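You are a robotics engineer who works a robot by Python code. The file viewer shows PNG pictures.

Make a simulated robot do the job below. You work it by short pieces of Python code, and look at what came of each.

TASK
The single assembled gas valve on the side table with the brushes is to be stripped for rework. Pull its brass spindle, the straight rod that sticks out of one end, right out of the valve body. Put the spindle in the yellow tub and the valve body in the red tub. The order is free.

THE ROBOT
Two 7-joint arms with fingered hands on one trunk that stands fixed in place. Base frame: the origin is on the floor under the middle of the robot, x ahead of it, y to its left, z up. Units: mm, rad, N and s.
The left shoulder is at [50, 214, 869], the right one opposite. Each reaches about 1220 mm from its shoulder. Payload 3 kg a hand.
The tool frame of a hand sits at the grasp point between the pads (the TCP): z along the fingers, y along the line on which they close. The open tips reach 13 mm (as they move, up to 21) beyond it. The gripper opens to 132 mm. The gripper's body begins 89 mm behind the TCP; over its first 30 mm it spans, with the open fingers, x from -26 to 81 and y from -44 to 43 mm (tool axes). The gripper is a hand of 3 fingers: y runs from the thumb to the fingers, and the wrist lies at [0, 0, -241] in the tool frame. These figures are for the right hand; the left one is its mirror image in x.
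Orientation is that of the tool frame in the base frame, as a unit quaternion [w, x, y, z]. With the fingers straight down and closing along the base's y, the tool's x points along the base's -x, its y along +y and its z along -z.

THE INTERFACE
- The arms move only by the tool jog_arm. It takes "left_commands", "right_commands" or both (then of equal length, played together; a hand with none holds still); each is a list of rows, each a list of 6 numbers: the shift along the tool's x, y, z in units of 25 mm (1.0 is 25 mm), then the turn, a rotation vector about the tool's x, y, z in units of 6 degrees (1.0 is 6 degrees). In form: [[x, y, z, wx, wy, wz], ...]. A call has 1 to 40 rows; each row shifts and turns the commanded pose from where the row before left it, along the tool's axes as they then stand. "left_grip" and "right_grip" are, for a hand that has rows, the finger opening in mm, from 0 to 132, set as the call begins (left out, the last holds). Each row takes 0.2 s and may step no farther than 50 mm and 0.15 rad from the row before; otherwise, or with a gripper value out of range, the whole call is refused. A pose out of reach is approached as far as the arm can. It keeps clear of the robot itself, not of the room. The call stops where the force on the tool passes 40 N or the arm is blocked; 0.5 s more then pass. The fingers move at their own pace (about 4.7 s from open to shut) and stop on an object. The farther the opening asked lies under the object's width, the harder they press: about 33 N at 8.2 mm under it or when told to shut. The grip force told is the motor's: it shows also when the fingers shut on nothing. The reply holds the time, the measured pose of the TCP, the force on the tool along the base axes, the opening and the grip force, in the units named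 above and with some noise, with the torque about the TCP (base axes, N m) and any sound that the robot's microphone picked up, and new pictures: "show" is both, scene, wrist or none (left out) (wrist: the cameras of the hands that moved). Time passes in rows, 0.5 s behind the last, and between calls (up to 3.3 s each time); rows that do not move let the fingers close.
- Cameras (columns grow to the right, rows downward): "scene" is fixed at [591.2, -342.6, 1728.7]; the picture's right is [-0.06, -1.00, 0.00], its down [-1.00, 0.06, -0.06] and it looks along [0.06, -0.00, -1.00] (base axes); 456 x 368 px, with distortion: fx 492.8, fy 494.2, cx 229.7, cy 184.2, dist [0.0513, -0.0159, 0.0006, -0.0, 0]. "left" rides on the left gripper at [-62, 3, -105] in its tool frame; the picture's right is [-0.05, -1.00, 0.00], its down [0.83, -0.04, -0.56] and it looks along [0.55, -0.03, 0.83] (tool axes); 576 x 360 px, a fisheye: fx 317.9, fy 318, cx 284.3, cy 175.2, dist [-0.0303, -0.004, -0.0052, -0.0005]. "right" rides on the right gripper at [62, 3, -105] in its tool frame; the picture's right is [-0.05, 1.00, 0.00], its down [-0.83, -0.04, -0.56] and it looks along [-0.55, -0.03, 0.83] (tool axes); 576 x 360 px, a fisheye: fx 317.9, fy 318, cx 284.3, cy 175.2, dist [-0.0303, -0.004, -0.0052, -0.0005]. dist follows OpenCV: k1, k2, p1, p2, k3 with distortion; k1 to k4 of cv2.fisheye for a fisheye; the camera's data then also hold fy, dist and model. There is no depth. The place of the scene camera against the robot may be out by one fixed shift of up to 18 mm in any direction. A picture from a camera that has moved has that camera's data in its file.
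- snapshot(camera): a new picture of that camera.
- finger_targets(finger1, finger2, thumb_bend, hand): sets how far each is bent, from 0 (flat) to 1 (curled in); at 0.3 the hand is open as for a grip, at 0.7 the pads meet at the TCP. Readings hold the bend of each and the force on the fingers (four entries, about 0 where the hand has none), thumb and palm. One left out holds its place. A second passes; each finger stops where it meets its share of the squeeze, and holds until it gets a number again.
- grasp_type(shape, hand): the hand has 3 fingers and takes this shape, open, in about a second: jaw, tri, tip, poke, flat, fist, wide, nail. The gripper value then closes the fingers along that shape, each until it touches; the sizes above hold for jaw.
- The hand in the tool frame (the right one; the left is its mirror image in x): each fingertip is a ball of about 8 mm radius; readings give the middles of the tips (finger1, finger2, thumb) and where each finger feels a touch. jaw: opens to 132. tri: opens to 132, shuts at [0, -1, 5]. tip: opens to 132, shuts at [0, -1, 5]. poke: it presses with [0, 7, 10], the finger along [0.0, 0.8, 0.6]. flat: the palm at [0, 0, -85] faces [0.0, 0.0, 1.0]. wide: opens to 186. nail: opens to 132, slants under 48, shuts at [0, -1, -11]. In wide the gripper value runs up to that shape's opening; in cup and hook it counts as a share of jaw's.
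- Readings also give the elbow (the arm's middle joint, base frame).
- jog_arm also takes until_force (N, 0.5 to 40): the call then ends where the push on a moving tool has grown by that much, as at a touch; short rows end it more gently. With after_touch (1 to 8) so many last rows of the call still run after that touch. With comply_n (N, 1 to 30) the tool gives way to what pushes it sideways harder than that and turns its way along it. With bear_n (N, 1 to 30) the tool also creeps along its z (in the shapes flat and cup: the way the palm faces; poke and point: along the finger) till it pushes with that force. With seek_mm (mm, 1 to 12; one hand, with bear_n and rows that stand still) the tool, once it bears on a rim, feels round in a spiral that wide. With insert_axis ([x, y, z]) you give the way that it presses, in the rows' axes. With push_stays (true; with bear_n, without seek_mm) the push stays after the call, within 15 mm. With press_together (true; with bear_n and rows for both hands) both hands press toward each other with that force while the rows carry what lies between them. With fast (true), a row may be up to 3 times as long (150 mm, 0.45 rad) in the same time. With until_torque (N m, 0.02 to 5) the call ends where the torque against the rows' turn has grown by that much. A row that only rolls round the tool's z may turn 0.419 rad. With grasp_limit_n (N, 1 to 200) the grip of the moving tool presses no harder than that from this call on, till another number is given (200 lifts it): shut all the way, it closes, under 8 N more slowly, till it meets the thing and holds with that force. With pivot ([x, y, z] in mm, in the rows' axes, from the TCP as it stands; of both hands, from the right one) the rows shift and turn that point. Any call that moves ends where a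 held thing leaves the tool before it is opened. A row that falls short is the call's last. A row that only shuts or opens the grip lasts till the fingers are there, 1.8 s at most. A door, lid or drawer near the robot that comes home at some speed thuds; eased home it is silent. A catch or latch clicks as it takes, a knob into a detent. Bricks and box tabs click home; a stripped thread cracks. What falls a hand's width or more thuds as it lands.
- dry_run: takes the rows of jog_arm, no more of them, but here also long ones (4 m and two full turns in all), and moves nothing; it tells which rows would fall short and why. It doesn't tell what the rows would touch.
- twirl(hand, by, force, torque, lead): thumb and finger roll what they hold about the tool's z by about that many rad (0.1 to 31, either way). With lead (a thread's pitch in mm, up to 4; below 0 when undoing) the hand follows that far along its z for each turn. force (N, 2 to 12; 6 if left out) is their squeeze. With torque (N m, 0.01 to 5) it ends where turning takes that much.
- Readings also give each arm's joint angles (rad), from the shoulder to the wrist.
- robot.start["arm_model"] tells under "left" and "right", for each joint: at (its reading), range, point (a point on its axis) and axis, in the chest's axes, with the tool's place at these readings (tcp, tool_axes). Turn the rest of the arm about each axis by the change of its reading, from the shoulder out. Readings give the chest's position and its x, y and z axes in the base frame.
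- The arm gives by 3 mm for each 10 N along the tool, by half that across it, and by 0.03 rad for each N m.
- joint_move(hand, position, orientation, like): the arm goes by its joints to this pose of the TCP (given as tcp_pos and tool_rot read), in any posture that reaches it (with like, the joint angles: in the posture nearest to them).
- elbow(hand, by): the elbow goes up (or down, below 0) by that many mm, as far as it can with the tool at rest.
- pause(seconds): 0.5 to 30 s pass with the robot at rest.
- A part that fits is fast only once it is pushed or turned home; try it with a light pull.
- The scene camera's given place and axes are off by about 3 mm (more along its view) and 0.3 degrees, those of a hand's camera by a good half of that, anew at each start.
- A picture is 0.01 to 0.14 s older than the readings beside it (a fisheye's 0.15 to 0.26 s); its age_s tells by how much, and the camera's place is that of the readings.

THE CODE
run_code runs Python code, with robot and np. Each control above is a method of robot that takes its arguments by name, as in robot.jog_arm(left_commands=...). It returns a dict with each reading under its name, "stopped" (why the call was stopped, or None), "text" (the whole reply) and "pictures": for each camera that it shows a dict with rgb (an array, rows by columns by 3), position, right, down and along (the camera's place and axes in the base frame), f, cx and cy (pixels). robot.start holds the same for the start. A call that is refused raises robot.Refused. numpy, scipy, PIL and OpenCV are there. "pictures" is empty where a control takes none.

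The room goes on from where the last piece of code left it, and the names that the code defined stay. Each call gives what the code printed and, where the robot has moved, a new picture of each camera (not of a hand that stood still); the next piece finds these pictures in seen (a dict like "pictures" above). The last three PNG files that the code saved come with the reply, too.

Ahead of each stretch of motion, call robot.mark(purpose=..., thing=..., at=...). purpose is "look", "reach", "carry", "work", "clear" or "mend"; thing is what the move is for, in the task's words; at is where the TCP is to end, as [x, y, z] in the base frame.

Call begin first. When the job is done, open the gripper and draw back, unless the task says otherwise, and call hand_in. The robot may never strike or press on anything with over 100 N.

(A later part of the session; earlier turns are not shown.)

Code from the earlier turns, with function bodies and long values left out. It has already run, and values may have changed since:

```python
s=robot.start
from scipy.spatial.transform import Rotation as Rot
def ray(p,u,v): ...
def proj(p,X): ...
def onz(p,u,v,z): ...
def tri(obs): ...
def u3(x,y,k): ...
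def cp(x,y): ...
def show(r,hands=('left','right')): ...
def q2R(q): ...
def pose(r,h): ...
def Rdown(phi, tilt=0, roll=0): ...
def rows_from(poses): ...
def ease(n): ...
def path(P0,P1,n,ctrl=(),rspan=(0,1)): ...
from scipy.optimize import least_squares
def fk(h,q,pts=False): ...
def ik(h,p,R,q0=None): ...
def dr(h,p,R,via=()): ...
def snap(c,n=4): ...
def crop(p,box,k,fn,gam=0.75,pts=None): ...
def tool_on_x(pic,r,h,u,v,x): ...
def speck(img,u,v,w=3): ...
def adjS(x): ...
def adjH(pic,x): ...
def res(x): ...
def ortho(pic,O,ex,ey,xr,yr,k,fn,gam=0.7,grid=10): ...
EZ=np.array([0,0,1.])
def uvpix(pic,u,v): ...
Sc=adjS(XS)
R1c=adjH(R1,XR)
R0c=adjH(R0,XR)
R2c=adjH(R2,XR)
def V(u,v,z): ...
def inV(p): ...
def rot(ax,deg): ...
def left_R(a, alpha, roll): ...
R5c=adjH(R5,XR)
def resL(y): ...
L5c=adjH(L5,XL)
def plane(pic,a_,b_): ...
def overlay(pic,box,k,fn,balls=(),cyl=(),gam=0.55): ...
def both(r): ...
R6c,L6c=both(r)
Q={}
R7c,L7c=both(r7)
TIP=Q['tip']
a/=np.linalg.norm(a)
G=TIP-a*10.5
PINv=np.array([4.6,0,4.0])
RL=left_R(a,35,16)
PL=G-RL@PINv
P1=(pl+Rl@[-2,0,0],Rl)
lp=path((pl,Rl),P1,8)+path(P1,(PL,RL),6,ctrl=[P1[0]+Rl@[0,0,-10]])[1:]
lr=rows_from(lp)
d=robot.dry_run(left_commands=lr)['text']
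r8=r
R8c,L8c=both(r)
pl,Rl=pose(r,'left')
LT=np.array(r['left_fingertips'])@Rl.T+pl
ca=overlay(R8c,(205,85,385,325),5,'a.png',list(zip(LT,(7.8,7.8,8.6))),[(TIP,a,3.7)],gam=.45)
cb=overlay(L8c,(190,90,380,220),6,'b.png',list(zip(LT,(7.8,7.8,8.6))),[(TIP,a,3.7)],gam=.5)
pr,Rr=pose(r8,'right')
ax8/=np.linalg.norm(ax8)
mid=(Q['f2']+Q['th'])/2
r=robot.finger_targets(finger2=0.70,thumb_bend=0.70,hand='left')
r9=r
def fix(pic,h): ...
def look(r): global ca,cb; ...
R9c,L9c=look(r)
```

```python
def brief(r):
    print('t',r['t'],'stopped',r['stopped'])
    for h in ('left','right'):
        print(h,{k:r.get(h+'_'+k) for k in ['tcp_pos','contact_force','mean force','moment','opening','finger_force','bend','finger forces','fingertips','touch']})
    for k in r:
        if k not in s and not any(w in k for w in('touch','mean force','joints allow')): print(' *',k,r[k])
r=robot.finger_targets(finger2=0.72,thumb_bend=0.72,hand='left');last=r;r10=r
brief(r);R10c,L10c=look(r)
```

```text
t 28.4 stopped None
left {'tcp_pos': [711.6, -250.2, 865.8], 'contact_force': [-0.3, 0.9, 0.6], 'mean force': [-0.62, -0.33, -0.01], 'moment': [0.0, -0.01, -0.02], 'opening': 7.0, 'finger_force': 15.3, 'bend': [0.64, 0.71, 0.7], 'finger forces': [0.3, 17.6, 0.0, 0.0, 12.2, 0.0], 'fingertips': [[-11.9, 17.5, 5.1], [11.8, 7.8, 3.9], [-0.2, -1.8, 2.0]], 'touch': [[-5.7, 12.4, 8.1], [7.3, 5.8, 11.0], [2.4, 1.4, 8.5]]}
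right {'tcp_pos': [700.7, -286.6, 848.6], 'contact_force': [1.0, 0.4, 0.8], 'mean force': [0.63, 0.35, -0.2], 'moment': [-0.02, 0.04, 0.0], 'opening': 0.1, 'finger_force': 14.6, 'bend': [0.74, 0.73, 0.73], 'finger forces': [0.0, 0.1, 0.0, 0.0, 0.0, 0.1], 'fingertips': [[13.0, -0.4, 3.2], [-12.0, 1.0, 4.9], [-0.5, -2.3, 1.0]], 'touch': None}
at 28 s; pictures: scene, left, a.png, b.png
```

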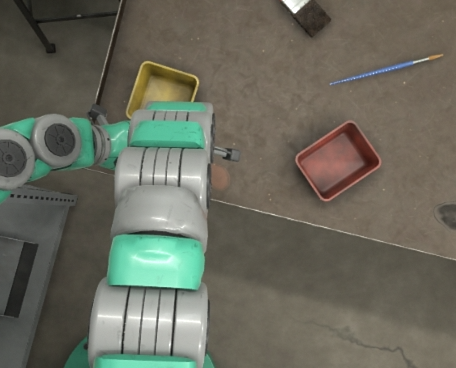

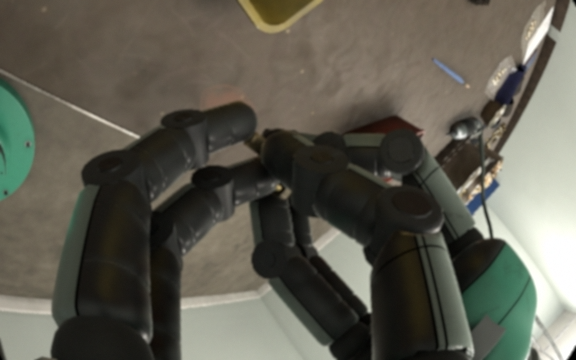

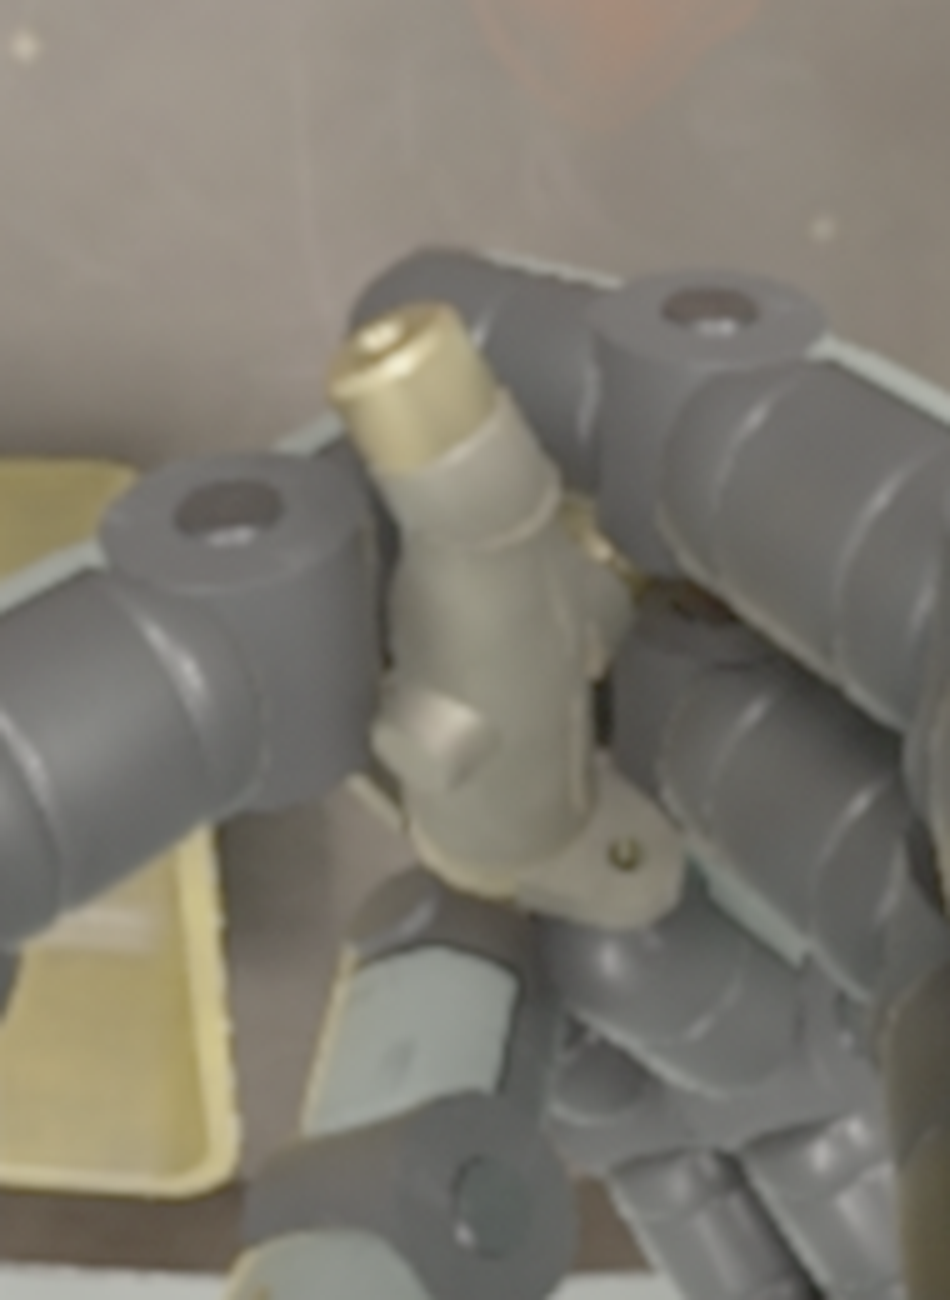

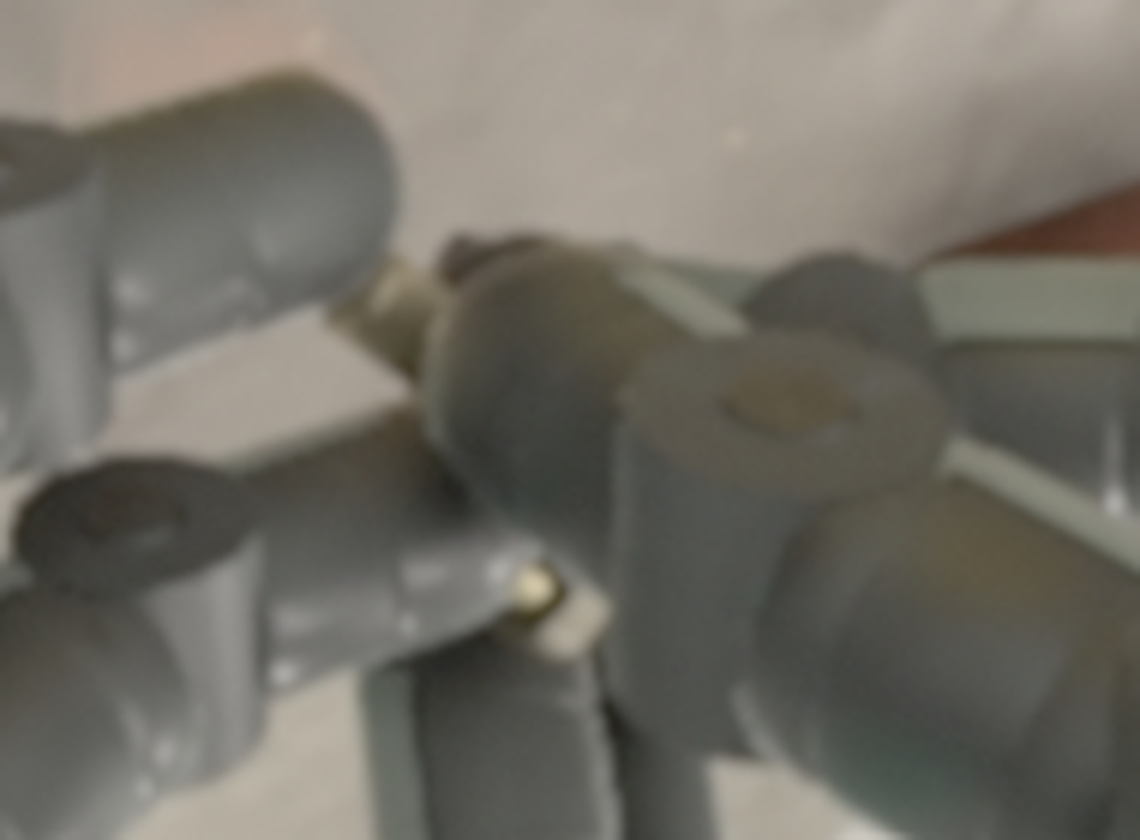

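```python
# valve frame: x along the spindle from the flange face, y = side port, z = upper ear
VP={'tip':[24.6,0,0],'base':[0,0,0],'ring':[-3,0,0],'holeF':[0,0,10.9],'holeB':[-3,0,10.9],'noz':[-47,0,-5.2],'stub':[-22,-10.3,0],'neck':[-36.5,0,0]}
def fitv(obs,p0,R0_):
    def f(y):
        R_=R0_@Rot.from_rotvec(y[3:]).as_matrix()
        return np.concatenate([(proj(pic,p0+y[:3]+R_@VP[k])[0]-uv)*w for pic,k,uv,w in obs])
    o=least_squares(f,np.zeros(6));print('res',o.fun.round(1));return p0+o.x[:3],R0_@Rot.from_rotvec(o.x[3:]).as_matrix()
pr,Rr=pose(r10,'right');pl,Rl=pose(r10,'left')
Rv0=Rr@np.array([[-1,0,0],[0,.5,.866],[0,.866,-.5]]).T;Rv0=Rot.from_matrix(Rv0).as_matrix()
pv9,Rv9=fitv([(R9c,'noz',ca(425,240),1),(R9c,'holeB',ca(640,833),1),(R9c,'stub',ca(435,682),.5),(R9c,'ring',ca(505,800),.5),(R9c,'neck',ca(505,415),.5),(R9c,'tip',ca(512,1003),1),(L9c,'holeF',cb(550,615),1),(L9c,'tip',cb(445,360),1)],Q['base'],Rv0)
print('r9 base R',Rr.T@(pv9-pr),'L',Rl.T@(pv9-pl));print((Rr.T@Rv9).T,(Rl.T@Rv9).T)
pv,Rv=fitv([(R10c,'noz',ca(385,347),1),(R10c,'holeB',ca(625,855),1),(R10c,'stub',ca(410,757),.5),(R10c,'ring',ca(497,805),.5),(R10c,'neck',ca(480,505),.5),(L10c,'holeF',cb(535,585),1),(L10c,'tip',cb(360,285),.7)],Q['base'],Rv0)
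print('r10 base R',Rr.T@(pv-pr),'L',Rl.T@(pv-pl));print((Rr.T@Rv).T,(Rl.T@Rv).T)
for t in r10['left_touch']+r10['left_fingertips']: print(Rv.T@(pl+Rl@t-pv))
for t in r9['left_touch'][1:]+r9['left_fingertips'][1:]: print('r9',Rv9.T@(pl+Rl@t-pv9))
```

```text
res [-0.1  0.7  0.8 -0.4  0.4 -0.2  0.6 -1.2 -0.  -0.7  0.2  1.   1.3  0.  -0.2 -1. ]
r9 base R [-19.643   2.603 -15.173] L [13.515 -5.535 11.79 ]
[[-0.997 -0.017  0.075]
 [ 0.059  0.462  0.885]
 [-0.049  0.887 -0.46 ]] [[-0.684  0.493 -0.538]
 [ 0.094  0.791  0.605]
 [ 0.723  0.363 -0.587]]
res [ 0.   0.1  0.6  0.4 -0.1  0.1  0.7 -0.4 -0.6 -0.4 -0.  -0.3  0.4 -0.3]
r10 base R [-22.31    2.227 -12.902] L [10.831 -3.263 12.011]
[[-0.962  0.033  0.27 ]
 [ 0.245  0.54   0.806]
 [-0.119  0.841 -0.528]] [[-0.685  0.621 -0.38 ]
 [ 0.293  0.712  0.638]
 [ 0.667  0.326 -0.67 ]]
[22.548  3.826 -3.295]
[8.436 4.778 1.278]
[10.009 -1.385 -1.748]
[31.106  3.732 -3.756]
[9.29  2.992 9.689]
[12.27  -8.571 -0.17 ]
r9 [10.455  2.839  2.864]
r9 [12.445 -1.799 -3.225]
r9 [9.941 7.103 7.216]
r9 [11.848 -8.179 -6.695]
at 28 s; pictures: none, as the robot has not moved
```

```python
pvL,RvL=Rl.T@(pv-pl),Rl.T@Rv
def left_for(roll,pitch,u=-22.5,yz=(-0.7,4.0)):
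    c,s_=np.cos(np.radians(roll)),np.sin(np.radians(roll))
    Rt=rot([0,1,0],pitch)@np.array([[-1,0,0],[0,c,s_],[0,s_,-c]]).T
    Rw=Rr@Rt;pw=pr+Rr@np.array([0,*yz])-Rw[:,0]*u
    R_=Rw@RvL.T;return (pw-R_@pvL,R_),(pw,Rw)
import itertools
def boxgap(Lp):
    g=np.array(list(itertools.product(np.linspace(-26,26,9),np.linspace(-44,44,13),np.linspace(-138,-89,6))))
    w=(g@Lp[1].T+Lp[0]-pr)@Rr
    d=np.maximum(np.abs(w-[0,0,-113.5])-[26,44,24.5],0);return np.linalg.norm(d,axis=1).min()
print('now',boxgap((pl,Rl)),np.linalg.norm(pl-241*Rl[:,2]-pr+241*Rr[:,2]))
for roll in (60,70,80):
    for pitch in (0,4):
        Lp,Vp=left_for(roll,pitch)
        print(roll,pitch,Rr.T@Vp[1][:,0],Lp[0],Lp[1][:,2],'gap',round(boxgap(Lp),1),'wrists',round(np.linalg.norm(Lp[0]-241*Lp[1][:,2]-pr+241*Rr[:,2])),'cam',Lp[0]+Lp[1]@[-70,3,-105],'knuckle',Lp[0]+Lp[1]@[-12,50,-46])
        print('   ',robot.dry_run(left_commands=rows_from(path((pl,Rl),Lp,6)+[(Lp[0]+Vp[1][:,0]*45,Lp[1])]))['text'].split('\n')[0])
```

```text
now 28.280357181325122 195.26996829589422
60 0 [-1.  0.  0.] [ 714.09  -252.501  853.137] [ 0.148 -0.433 -0.889] gap 0.0 wrists 143 cam [ 759.34  -172.801  939.938] knuckle [ 696.061 -188.228  870.571]
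    every row is in reach
60 4 [-0.998  0.     0.07 ] [ 714.237 -252.016  850.573] [ 0.131 -0.492 -0.861] gap 6.7 wrists 158 cam [ 761.133 -166.719  930.942] knuckle [ 696.519 -186.706  864.013]
    every row is in reach
70 0 [-1.  0.  0.] [ 712.665 -252.087  853.462] [ 0.292 -0.475 -0.83 ] gap 0.0 wrists 165 cam [ 743.223 -168.117  942.621] knuckle [ 692.312 -187.097  864.506]
    every row is in reach
70 4 [-0.998  0.     0.07 ] [ 712.818 -251.581  850.898] [ 0.276 -0.53  -0.802] gap 6.4 wrists 178 cam [ 745.069 -161.853  933.619] knuckle [ 692.651 -185.98   857.96 ]
    every row is in reach
80 0 [-1.  0.  0.] [ 711.208 -251.663  853.525] [ 0.424 -0.514 -0.746] gap 3.4 wrists 192 cam [ 726.908 -163.357  942.348] knuckle [ 689.632 -186.273  857.853]
    every row is in reach
80 4 [-0.998  0.     0.07 ] [ 711.362 -251.152  850.96 ] [ 0.409 -0.563 -0.718] gap 6.9 wrists 204 cam [ 728.749 -157.109  933.347] knuckle [ 689.842 -185.602  851.32 ]
    every row is in reach
at 28 s; pictures: scene
```

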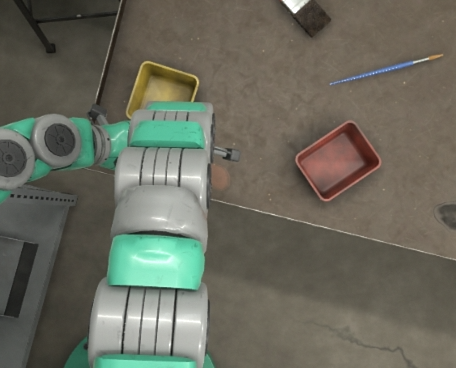

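```python
Lp,Vp=left_for(76,4)
lr=[[0]*6]*5+rows_from(path((pl,Rl),Lp,8))
robot.mark(purpose='mend',thing='valve body',at=[float(v) for v in Lp[0]])
r=robot.jog_arm(left_commands=lr,right_commands=[[0]*6]*len(lr),right_grip=20);last=r;r11=r
brief(r);print(Lp[0]);R11c,L11c=look(r)
```

```text
t 31.7 stopped stopped in row 12 (left hand): the held thing left the tool; the commanded pose is now the measured one
left {'tcp_pos': [712.8, -252.8, 852.7], 'contact_force': [-0.4, -0.2, 0.0], 'mean force': None, 'moment': [-0.03, -0.03, -0.01], 'opening': 12.5, 'finger_force': 0.1, 'bend': [0.64, 0.72, 0.71], 'finger forces': [0.0, 0.1, 0.0, 0.1, 0.1, 0.1], 'fingertips': [[-11.9, 17.5, 5.1], [11.7, 2.8, 3.9], [0.9, -6.7, 2.9]], 'touch': None}
right {'tcp_pos': [700.6, -286.6, 848.7], 'contact_force': [-1.0, 0.2, -0.4], 'mean force': None, 'moment': [-0.04, 0.01, 0.01], 'opening': 19.8, 'finger_force': 0.0, 'bend': [0.64, 0.64, 0.64], 'finger forces': [0.0, 0.1, 0.1, 0.1, 0.0, 0.0], 'fingertips': [[11.2, 17.8, 4.8], [-12.3, 18.4, 4.7], [0.0, -19.2, 3.7]], 'touch': None}
 * stopped in row 12 (left hand) the held thing left the tool; the commanded pose is now the measured one
[ 711.946 -251.322  850.967]
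at 32 s; pictures: scene, right, left, a.png, b.png
```

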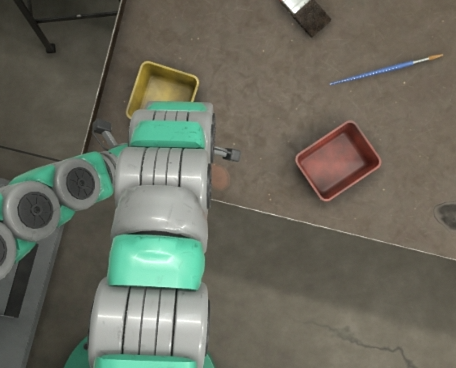

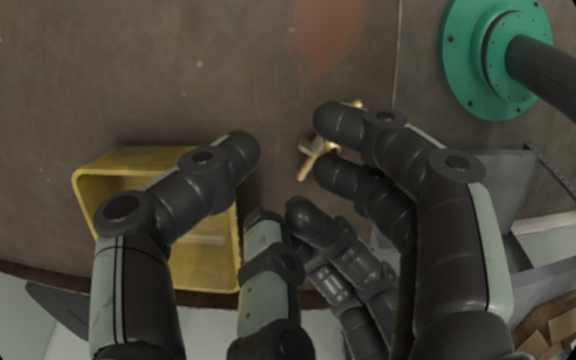

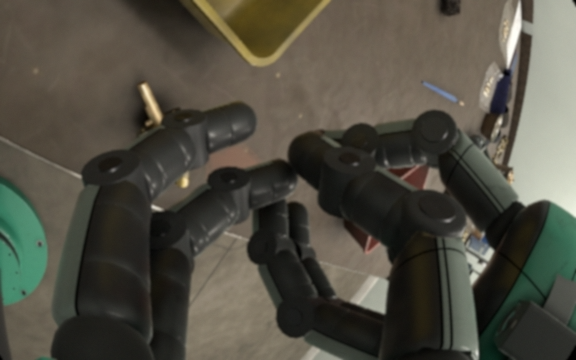

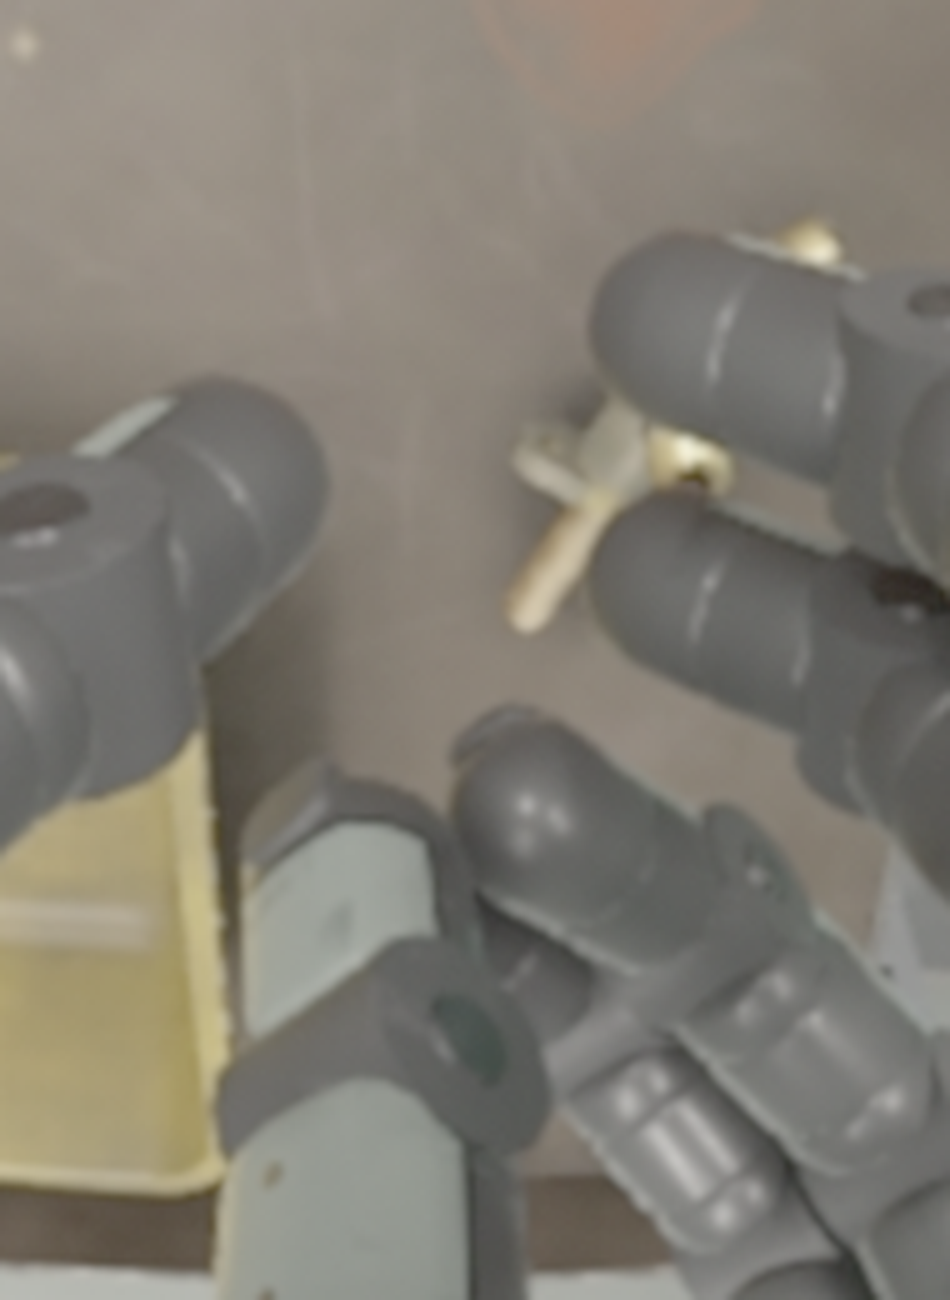

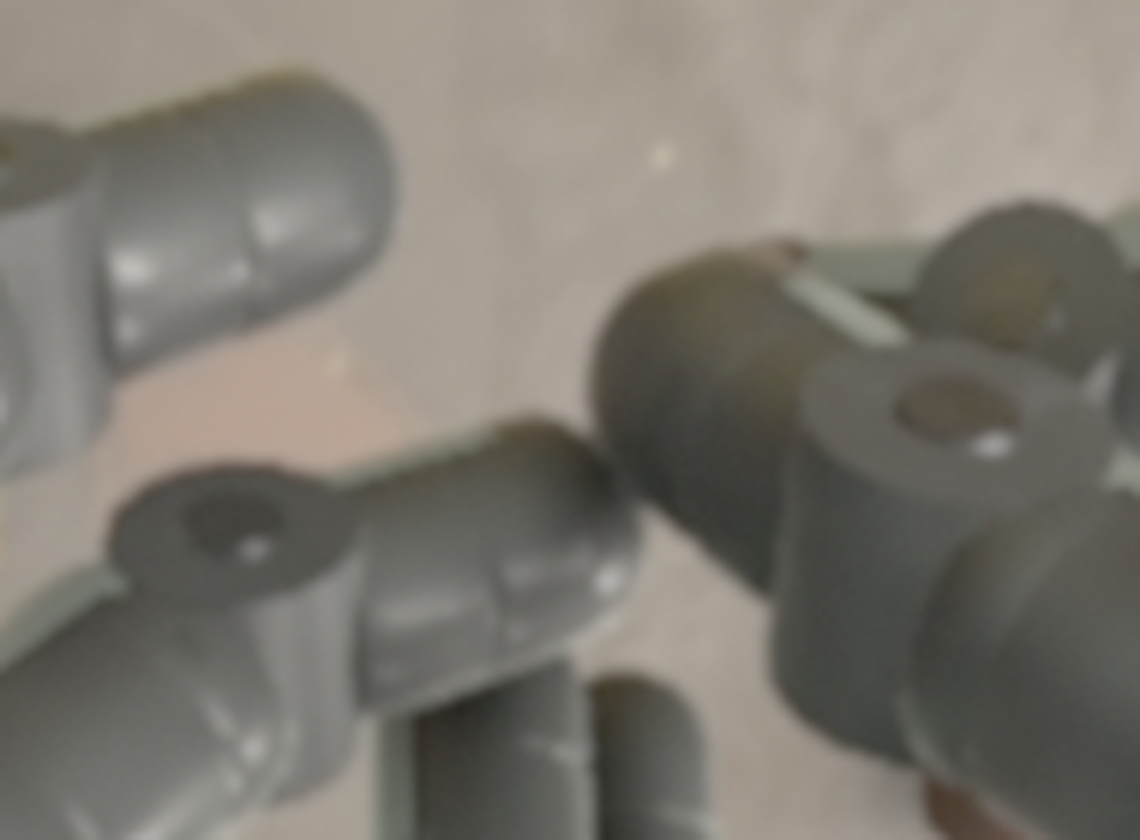

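```python
ca=overlay(R11c,(280,85,380,195),10,'a.png',gam=.6)
cb=overlay(L11c,(120,70,220,200),8,'b.png',gam=.6)
print(r11['text'])
```

```text
t: 31.7
left_tcp_pos: [712.8, -252.8, 852.7]
left_tool_rot: [0.089, -0.219, 0.913, -0.332]
left_contact_force: [-0.4, -0.2, 0.0]
left_moment: [-0.03, -0.03, -0.01]
left_opening: 12.5
left_finger_force: 0.1
left_shape: fingers
left_bend: [0.64, 0.72, 0.71]
left_finger forces: [0.0, 0.1, 0.0, 0.1, 0.1, 0.1]
left_fingertips: [[-11.9, 17.5, 5.1], [11.7, 2.8, 3.9], [0.9, -6.7, 2.9]]
left_joint angles: [-0.668, 0.297, 0.187, 0.328, 0.567, 0.147, 1.892]
left_elbow: [466.1, 19.6, 1223.4]
right_tcp_pos: [700.6, -286.6, 848.7]
right_tool_rot: [0.003, -0.599, 0.801, 0.001]
right_contact_force: [-1.0, 0.2, -0.4]
right_moment: [-0.04, 0.01, 0.01]
right_opening: 19.8
right_finger_force: 0.0
right_shape: jaw
right_bend: [0.64, 0.64, 0.64]
right_finger forces: [0.0, 0.1, 0.1, 0.1, 0.0, 0.0]
right_fingertips: [[11.2, 17.8, 4.8], [-12.3, 18.4, 4.7], [0.0, -19.2, 3.7]]
right_joint angles: [0.024, 0.278, 0.077, 0.295, -0.11, 0.375, -2.948]
right_elbow: [494.3, -273.3, 1273.8]
left joints allow a turn about the tool's z of: [5.061, -1.222]
right joints allow a turn about the tool's z of: [5.934, 0.0]
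chest position: [0.1, 0.2, 953.6]
chest axes: [[1.0, 0.0, 0.0], [0.0, 1.0, 0.0], [0.0, 0.0, 1.0]]
stopped in row 12 (left hand): the held thing left the tool; the commanded pose is now the measured one
at 32 s; pictures: a.png, b.png
```

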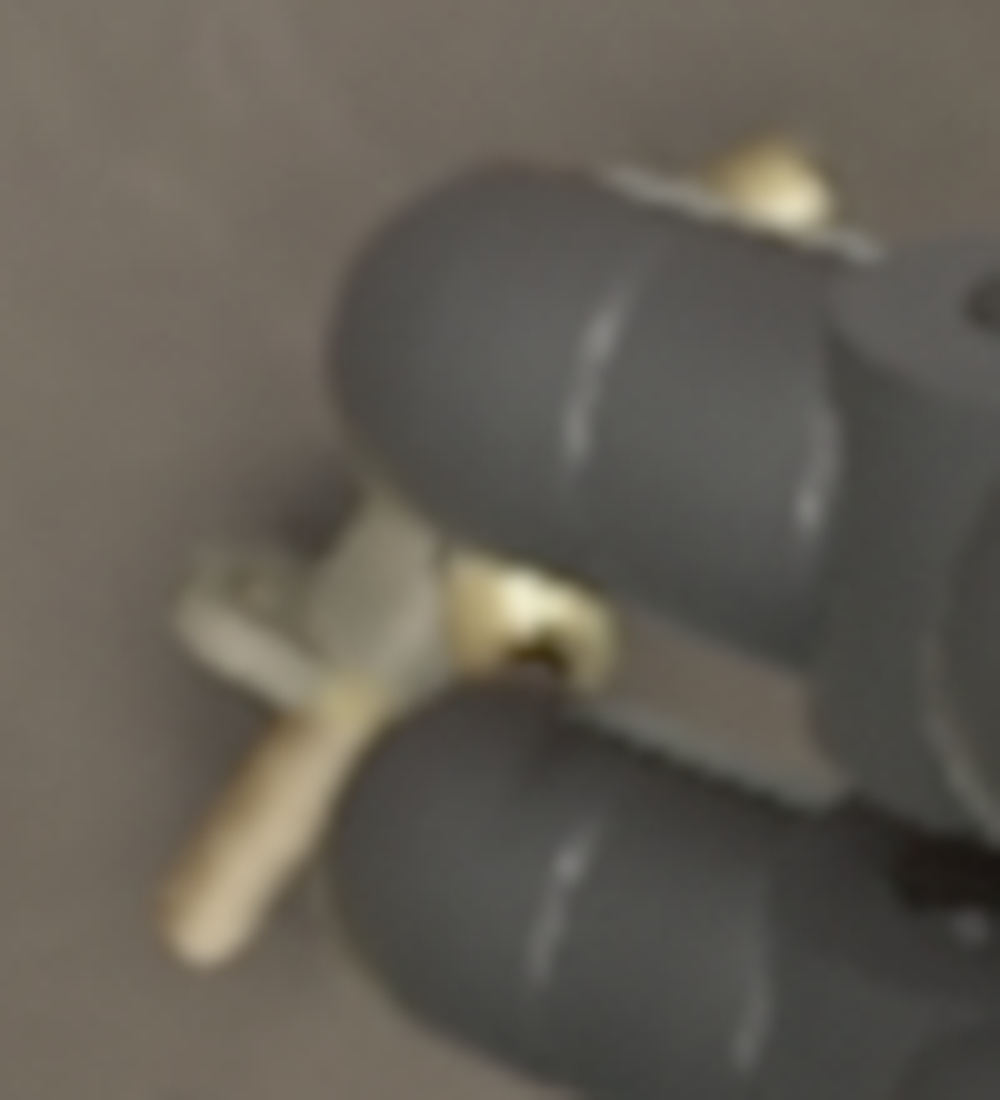

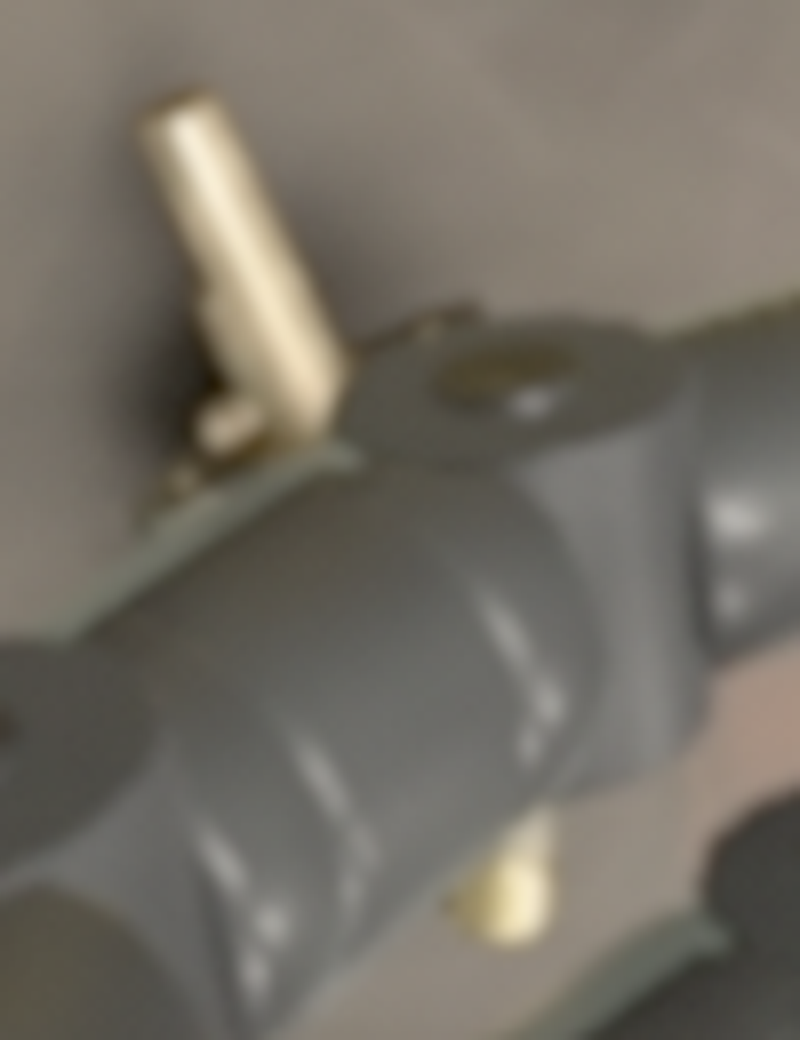

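```python
VP['port']=[-19,19.5,0];VP['hole2F']=[0,0,-10.9]
az=np.radians(42);ux=np.array([np.cos(az),np.sin(az),0]);Rv0=np.stack([ux,EZ,np.cross(ux,EZ)],1)
pv,Rv=fitv([(R11c,'noz',ca(800,165),1),(R11c,'holeB',ca(252,588),1),(R11c,'port',ca(545,660),.7),(R11c,'tip',ca(207,935),1),(L11c,'holeF',cb(428,330),1),(L11c,'hole2F',cb(182,482),1),(L11c,'tip',cb(170,115),1),(L11c,'noz',cb(498,935),1)],np.array([690,-230,768.]),Rv0)
print(pv);print(Rv.T);print('azimuth',np.degrees(np.arctan2(Rv[1,0],Rv[0,0])))
for k in VP: print(k,pv+Rv@VP[k])
print('table edge',onz(Sc,83,168,760),onz(Sc,230,204,760),onz(Sc,456,261,760))
print('yellow',[onz(Sc,*u3(*q,3),811) for q in [(435,184),(599,236),(545,402),(378,348)]])
print('red',[onz(Sc,*u3(*q,3),811) for q in [(978,603),(886,478),(1055,362),(1143,488)]])
```

```text
res [ 0.4 -0.4 -1.3  0.4  0.4 -1.5 -2.   0.3  0.8  0.5 -1.6  1.2 -1.4 -0.9  0.6  0.7]
[ 696.399 -237.693  770.984]
[[ 0.72   0.691 -0.067]
 [ 0.009  0.088  0.996]
 [ 0.694 -0.718  0.057]]
azimuth 43.79682187660454
tip [ 714.115 -220.706  769.331]
base [ 696.399 -237.693  770.984]
ring [ 694.238 -239.765  771.186]
holeF [ 703.96  -245.519  771.609]
holeB [ 701.8  -247.59  771.81]
noz [ 658.943 -266.415  773.846]
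stub [ 680.465 -253.79   762.203]
neck [ 670.112 -262.898  773.438]
port [ 682.885 -249.1    791.685]
hole2F [ 688.837 -229.868  770.36 ]
table edge [695.028 -64.497 760.   ] [ 605.95  -345.551  760.   ] [ 469.314 -769.314  760.   ]
yellow [array([ 881.579, -204.096,  811.   ]), array([ 842.349, -303.944,  811.   ]), array([ 740.889, -263.943,  811.   ]), array([ 781.222, -162.882,  811.   ])]
red [array([ 599.234, -521.589,  811.   ]), array([ 679.691, -471.177,  811.   ]), array([ 744.363, -580.546,  811.   ]), array([ 662.882, -627.879,  811.   ])]
at 32 s; pictures: none, as the robot has not moved
```

```python
pr,Rr=pose(last,'right');pl,Rl=pose(last,'left')
YAW=0.
uh=np.array([np.cos(np.radians(43.8)),np.sin(np.radians(43.8)),0]);vh=np.cross(EZ,uh)
RLs=left_R(uh,5,78);PLs=pv+uh*15+vh*100;PLs[2]=865
RG=Rdown(43.8,4,0);PG=pv+Rv[:,0]*-24.5;PG[2]=800
print(RLs[:,2],PLs,RG[:,0],PG)
lp=path((pl,Rl),(PLs,RLs),12,ctrl=[pl-Rl[:,2]*35+a*25]);lp+= [lp[-1]]*2
rp=[(pr,Rr)]*5+path((pr,Rr),(PG,RG),9,ctrl=[PG+[4,-5,35]])
lr,rr=rows_from(lp),rows_from(rp)
print(robot.dry_run(left_commands=lr,right_commands=rr)['text'])
B=np.array([705,-330,845.]);RMr=Rdown(43.8,0,-15);print(RMr[:,2])
L2=[lp[0],lp[6],lp[-1],(B+uh*10-RLs[:,2]*40,RLs),(B+uh*10-RLs[:,2]*4.5,RLs),(B+uh*55-RLs[:,2]*4.5,RLs)]
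R2_=[rp[0],rp[6],rp[-1]]+[(B-uh*24.5-RMr[:,2]*4,RMr)]*3
print(robot.dry_run(left_commands=rows_from(L2),right_commands=rows_from(R2_))['text'])
```

```text
[ 0.612 -0.764 -0.207] [ 638.011 -155.135  865.   ] [-0.72 -0.69  0.07] [ 678.754 -254.612  800.   ]
every row is in reach
left fingertips at the last pose, as now bent (base frame): [[647.0, -148.0, 847.0], [629.0, -164.0, 862.0], [640.0, -158.0, 871.0]]
right fingertips at the last pose, as now bent (base frame): [[657.0, -251.0, 795.0], [674.0, -234.0, 793.0], [691.0, -269.0, 795.0]]
[-0.179  0.187 -0.966]
every row is in reach
left fingertips at the last pose, as now bent (base frame): [[751.0, -282.0, 828.0], [733.0, -298.0, 843.0], [744.0, -292.0, 852.0]]
right fingertips at the last pose, as now bent (base frame): [[666.0, -343.0, 848.0], [684.0, -326.0, 848.0], [700.0, -361.0, 839.0]]
at 32 s; pictures: scene
```

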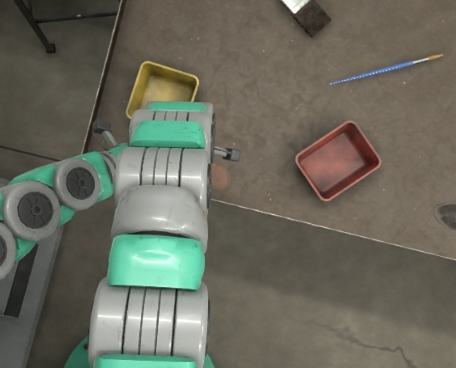

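```python
f1,f2=onz(Sc,76,200,0),onz(Sc,25,367,0);print('shelf foot line',f1,f2)
assert min(f1[1],f2[1])>170
robot.mark(purpose='mend',thing='valve body',at=[float(PG[0]),float(PG[1]),776.])
r=robot.jog_arm(left_commands=lr,right_commands=rr,left_grip=28,right_grip=30);last=r;r12=r
brief(r);print(r['left_shape'])
R12c,L12c=both(r);R12c,L12c=fix(R12c,'right'),fix(L12c,'left')
ca=overlay(R12c,(230,30,350,210),7,'a.png',gam=.6)
cb=overlay(L12c,(0,0,576,360),2,'b.png',gam=.6)
```

```text
shelf foot line [673.042 186.545   0.   ] [123.907 379.863   0.   ]
t 36.7 stopped None
left {'tcp_pos': [636.7, -155.4, 865.6], 'contact_force': [0.5, 0.6, 0.9], 'mean force': None, 'moment': [0.0, -0.03, -0.02], 'opening': 29.4, 'finger_force': 0.0, 'bend': [0.61, 0.62, 0.61], 'finger forces': [0.1, 0.1, 0.0, 0.1, 0.0, 0.0], 'fingertips': [[-12.0, 22.1, 5.5], [12.1, 22.1, 5.7], [0.2, -22.8, 3.9]], 'touch': None}
right {'tcp_pos': [679.2, -255.2, 800.2], 'contact_force': [0.7, 0.3, 0.1], 'mean force': None, 'moment': [0.01, -0.03, -0.01], 'opening': 29.6, 'finger_force': 0.1, 'bend': [0.61, 0.61, 0.61], 'finger forces': [0.0, 0.0, 0.1, 0.0, 0.0, 0.0], 'fingertips': [[12.0, 23.0, 5.2], [-11.6, 23.3, 5.0], [0.0, -23.7, 3.2]], 'touch': None}
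tip
at 37 s; pictures: scene, right, left, a.png, b.png
```

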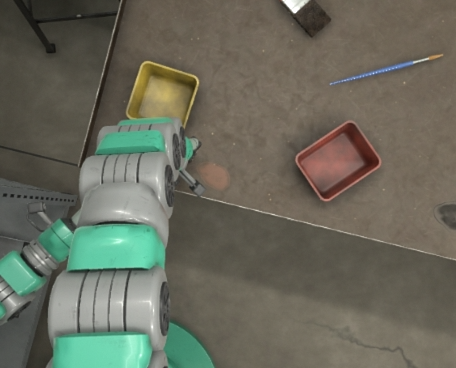

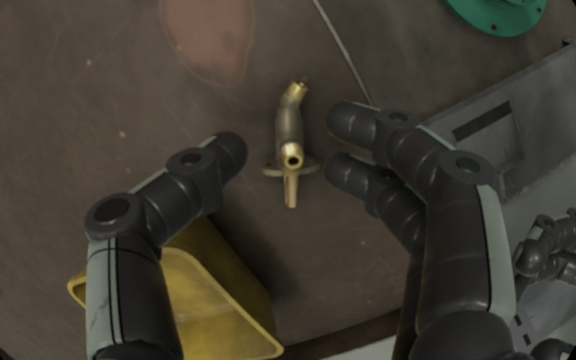

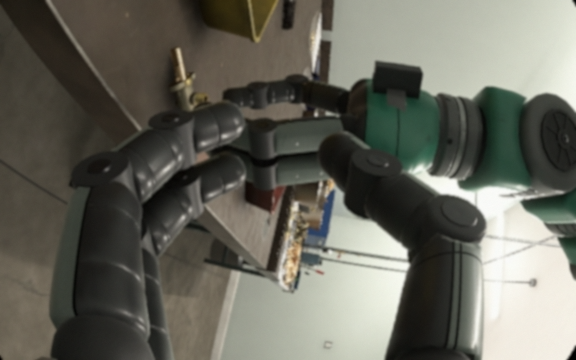

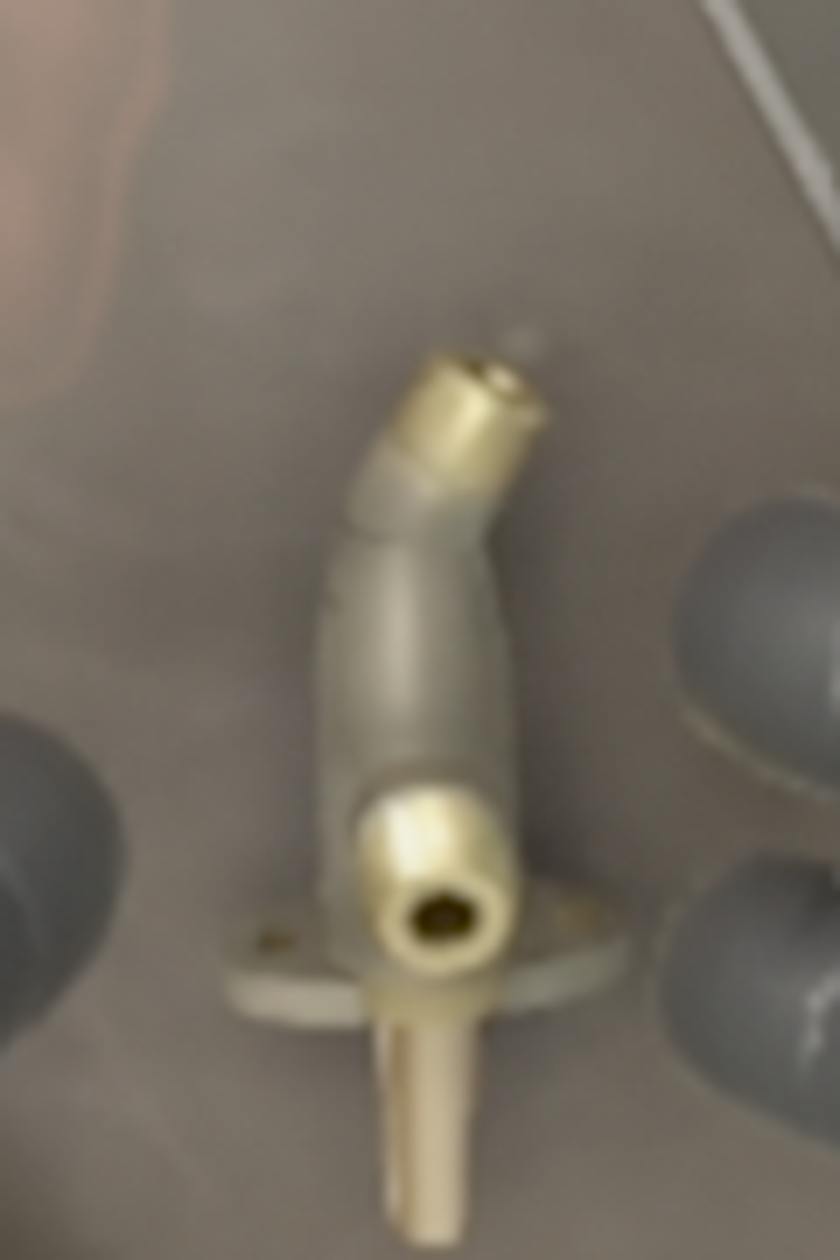

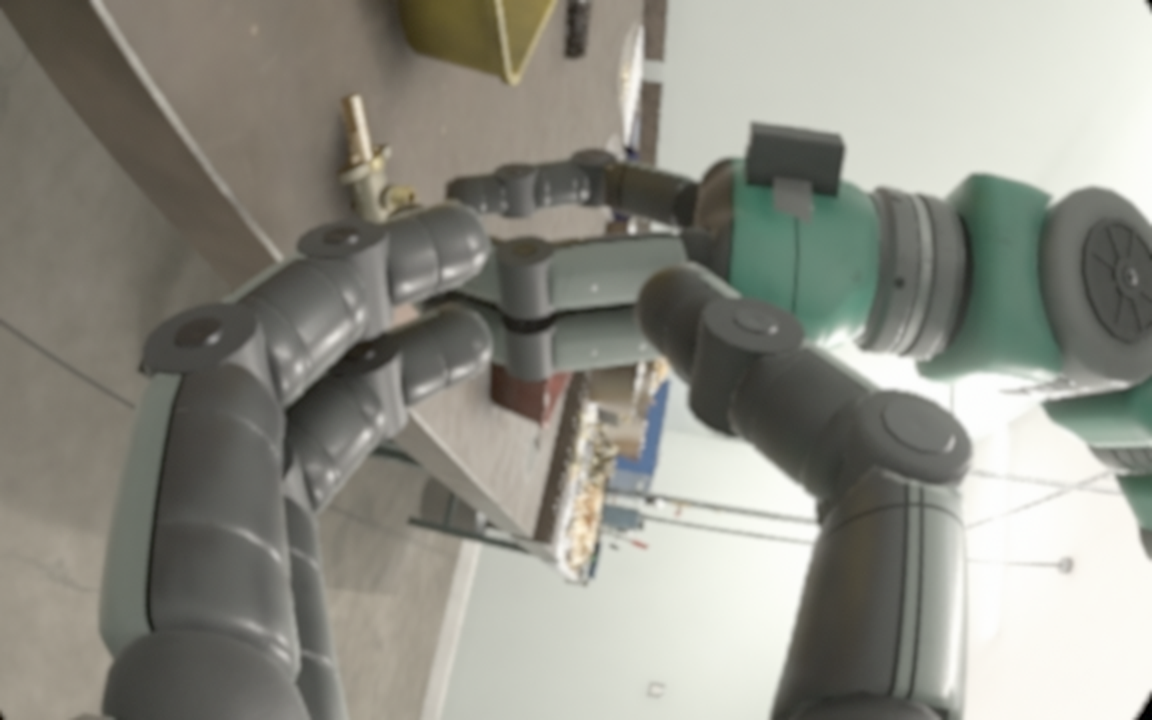

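```python
cb=overlay(L12c,(155,38,275,128),10,'b.png',gam=.7)
```

```text
at 37 s; pictures: b.png
```

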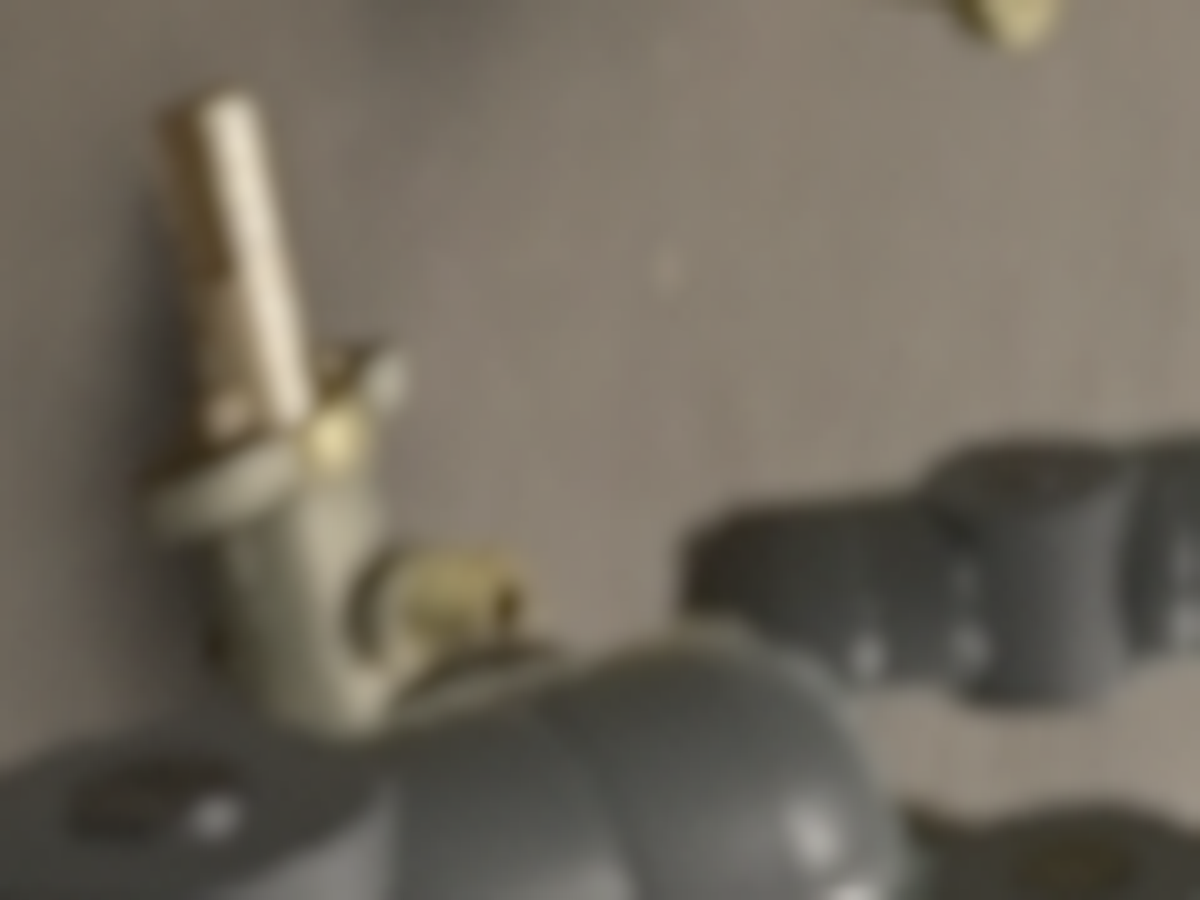

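```python
pr,Rr=pose(r12,'right');pl,Rl=pose(r12,'left')
VP['hole2B']=[-3,0,-10.9];VP['ear2']=[-1.5,0,-14.8];VP['ear1']=[-1.5,0,14.8]
for nm,a_,b_ in [('tip',cb(207,105),ca(430,1212)),('port',cb(505,598),ca(443,916)),('ear2',cb(165,520),ca(628,945)),('ear1',cb(385,365),ca(222,965)),('thumb',cb(770,585),(228,151.5))]:
    X,e=tri([(L12c,*a_),(R12c,*b_)]);print(nm,X,Rr.T@(X-pr),e)
pv,Rv=fitv([(R12c,'noz',ca(497,380),1),(R12c,'holeB',ca(275,940),1),(R12c,'hole2B',ca(572,917),1),(R12c,'port',ca(443,916),1),(R12c,'tip',ca(432,1212),1),(L12c,'tip',cb(207,105),1),(L12c,'port',cb(505,598),1),(L12c,'ear2',cb(165,520),.5),(L12c,'ear1',cb(385,365),.5)],pv,Rv)
print(pv,Rv.T);print(Rr.T@(pv-pr),(Rr.T@Rv).T);print('grip point',pv-24.5*Rv[:,0],Rr.T@(pv-24.5*Rv[:,0]-pr))
ortho(R12c,pv,Rv[:,0],-Rv[:,2],(-60,35),(-22,22),12,'a.png',grid=5);
```

```text
tip [ 713.146 -221.834  764.21 ] [-49.906   0.59   32.71 ] [0.7, 0.7]
port [ 684.537 -246.828  786.722] [-10.532   2.355  12.797] [0.3, 0.3]
ear2 [ 683.421 -228.212  767.442] [-23.888  16.574  31.208] [1.4, 1.4]
ear1 [ 704.147 -250.2    769.662] [-23.462 -13.643  29.041] [0.4, 0.4]
thumb [ 695.396 -272.966  797.269] [  0.423 -24.03    2.989] [0.5, 0.5]
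res [-0.2 -1.4  0.3  0.2  0.1  0.9  0.6 -0.3 -0.2 -1.1 -1.2 -2.3  2.7  1.  -0.3 -2.  -0.9 -1.1]
[ 696.19  -237.735  766.521] [[ 0.729  0.666 -0.159]
 [ 0.075  0.153  0.985]
 [ 0.681 -0.73   0.062]]
[-26.56    0.862  31.965] [[-0.995 -0.024  0.092]
 [-0.093  0.058 -0.994]
 [ 0.019 -0.998 -0.06 ]]
grip point [ 678.333 -254.053  770.408] [-2.171  1.457 29.712]
at 37 s; pictures: a.png
```

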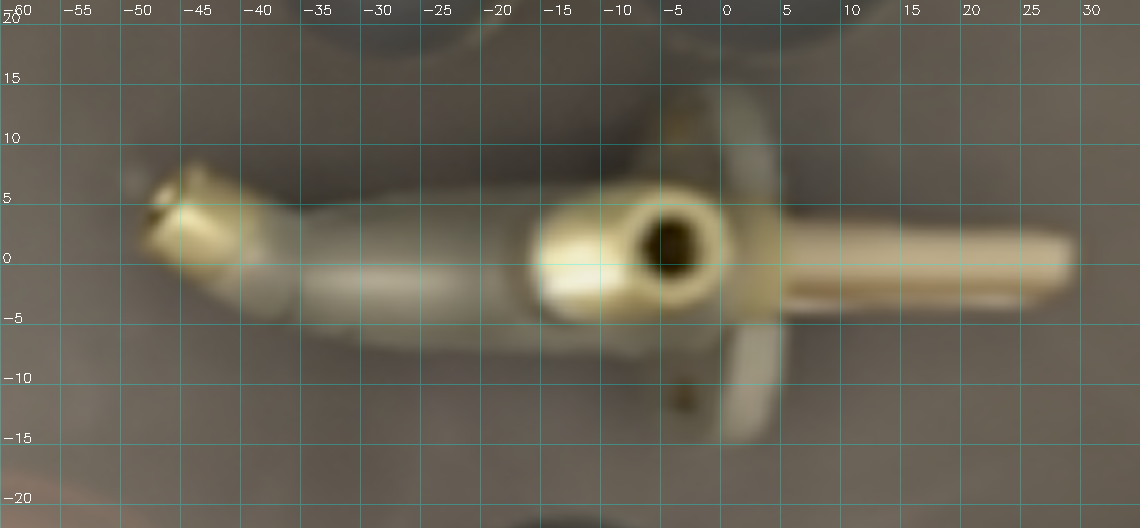

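```python
RG=Rdown(42.5,7,-2);gp=pv-24*Rv[:,0]
PG=gp-RG@np.array([0,-0.6,4.4]);print(PG)
P=path((pr,Rr),(PG+[0,0,5],RG),6)[:-1]+[(PG+[0,0,z],RG) for z in np.arange(4.5,-5.5,-1.0)]
r=robot.jog_arm(right_commands=rows_from(P),right_grip=23,until_force=2.5);last=r;r13=r
brief(r);pr,Rr=pose(r,'right');print([Rv.T@(pr+Rr@t-pv) for t in r['right_fingertips']])
R13c,L13c=both(r);R13c,L13c=fix(R13c,'right'),fix(L13c,'left')
ca=overlay(R13c,(200,60,380,260),6,'a.png',gam=.55)
cb=overlay(L13c,(155,38,275,128),10,'b.png',gam=.6)
```

```text
[ 678.791 -253.028  774.714]
t 39.3 stopped stopped in row 11 (right hand): the force on the tool changed by as much as was asked; the commanded pose now lies on the row's line, as far along as the tool got
left {'tcp_pos': [636.8, -155.4, 865.6], 'contact_force': [-0.3, 0.2, -0.6], 'mean force': None, 'moment': [0.0, -0.02, -0.01], 'opening': 29.4, 'finger_force': 0.1, 'bend': [0.61, 0.62, 0.61], 'finger forces': [0.0, 0.0, 0.0, 0.0, 0.1, 0.1], 'fingertips': [[-12.0, 22.1, 5.5], [12.1, 22.1, 5.7], [0.2, -22.8, 3.9]], 'touch': None}
right {'tcp_pos': [678.3, -253.3, 775.6], 'contact_force': [-0.6, 0.3, 0.8], 'mean force': None, 'moment': [0.01, -0.01, 0.01], 'opening': 22.5, 'finger_force': 0.1, 'bend': [0.63, 0.63, 0.63], 'finger forces': [0.0, 0.1, 0.0, 0.1, 0.4, 0.0], 'fingertips': [[12.0, 19.4, 4.9], [-12.3, 19.1, 5.3], [0.0, -20.2, 4.1]], 'touch': [None, None, [-5.6, -22.3, 15.1]]}
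 * stopped in row 11 (right hand) the force on the tool changed by as much as was asked; the commanded pose now lies on the row's line, as far along as the tool got
[array([-36.892,   1.793, -19.935]), array([-12.592,   2.249, -19.876]), array([-24.464,  -0.8  ,  19.455])]
at 39 s; pictures: scene, right, a.png, b.png
```

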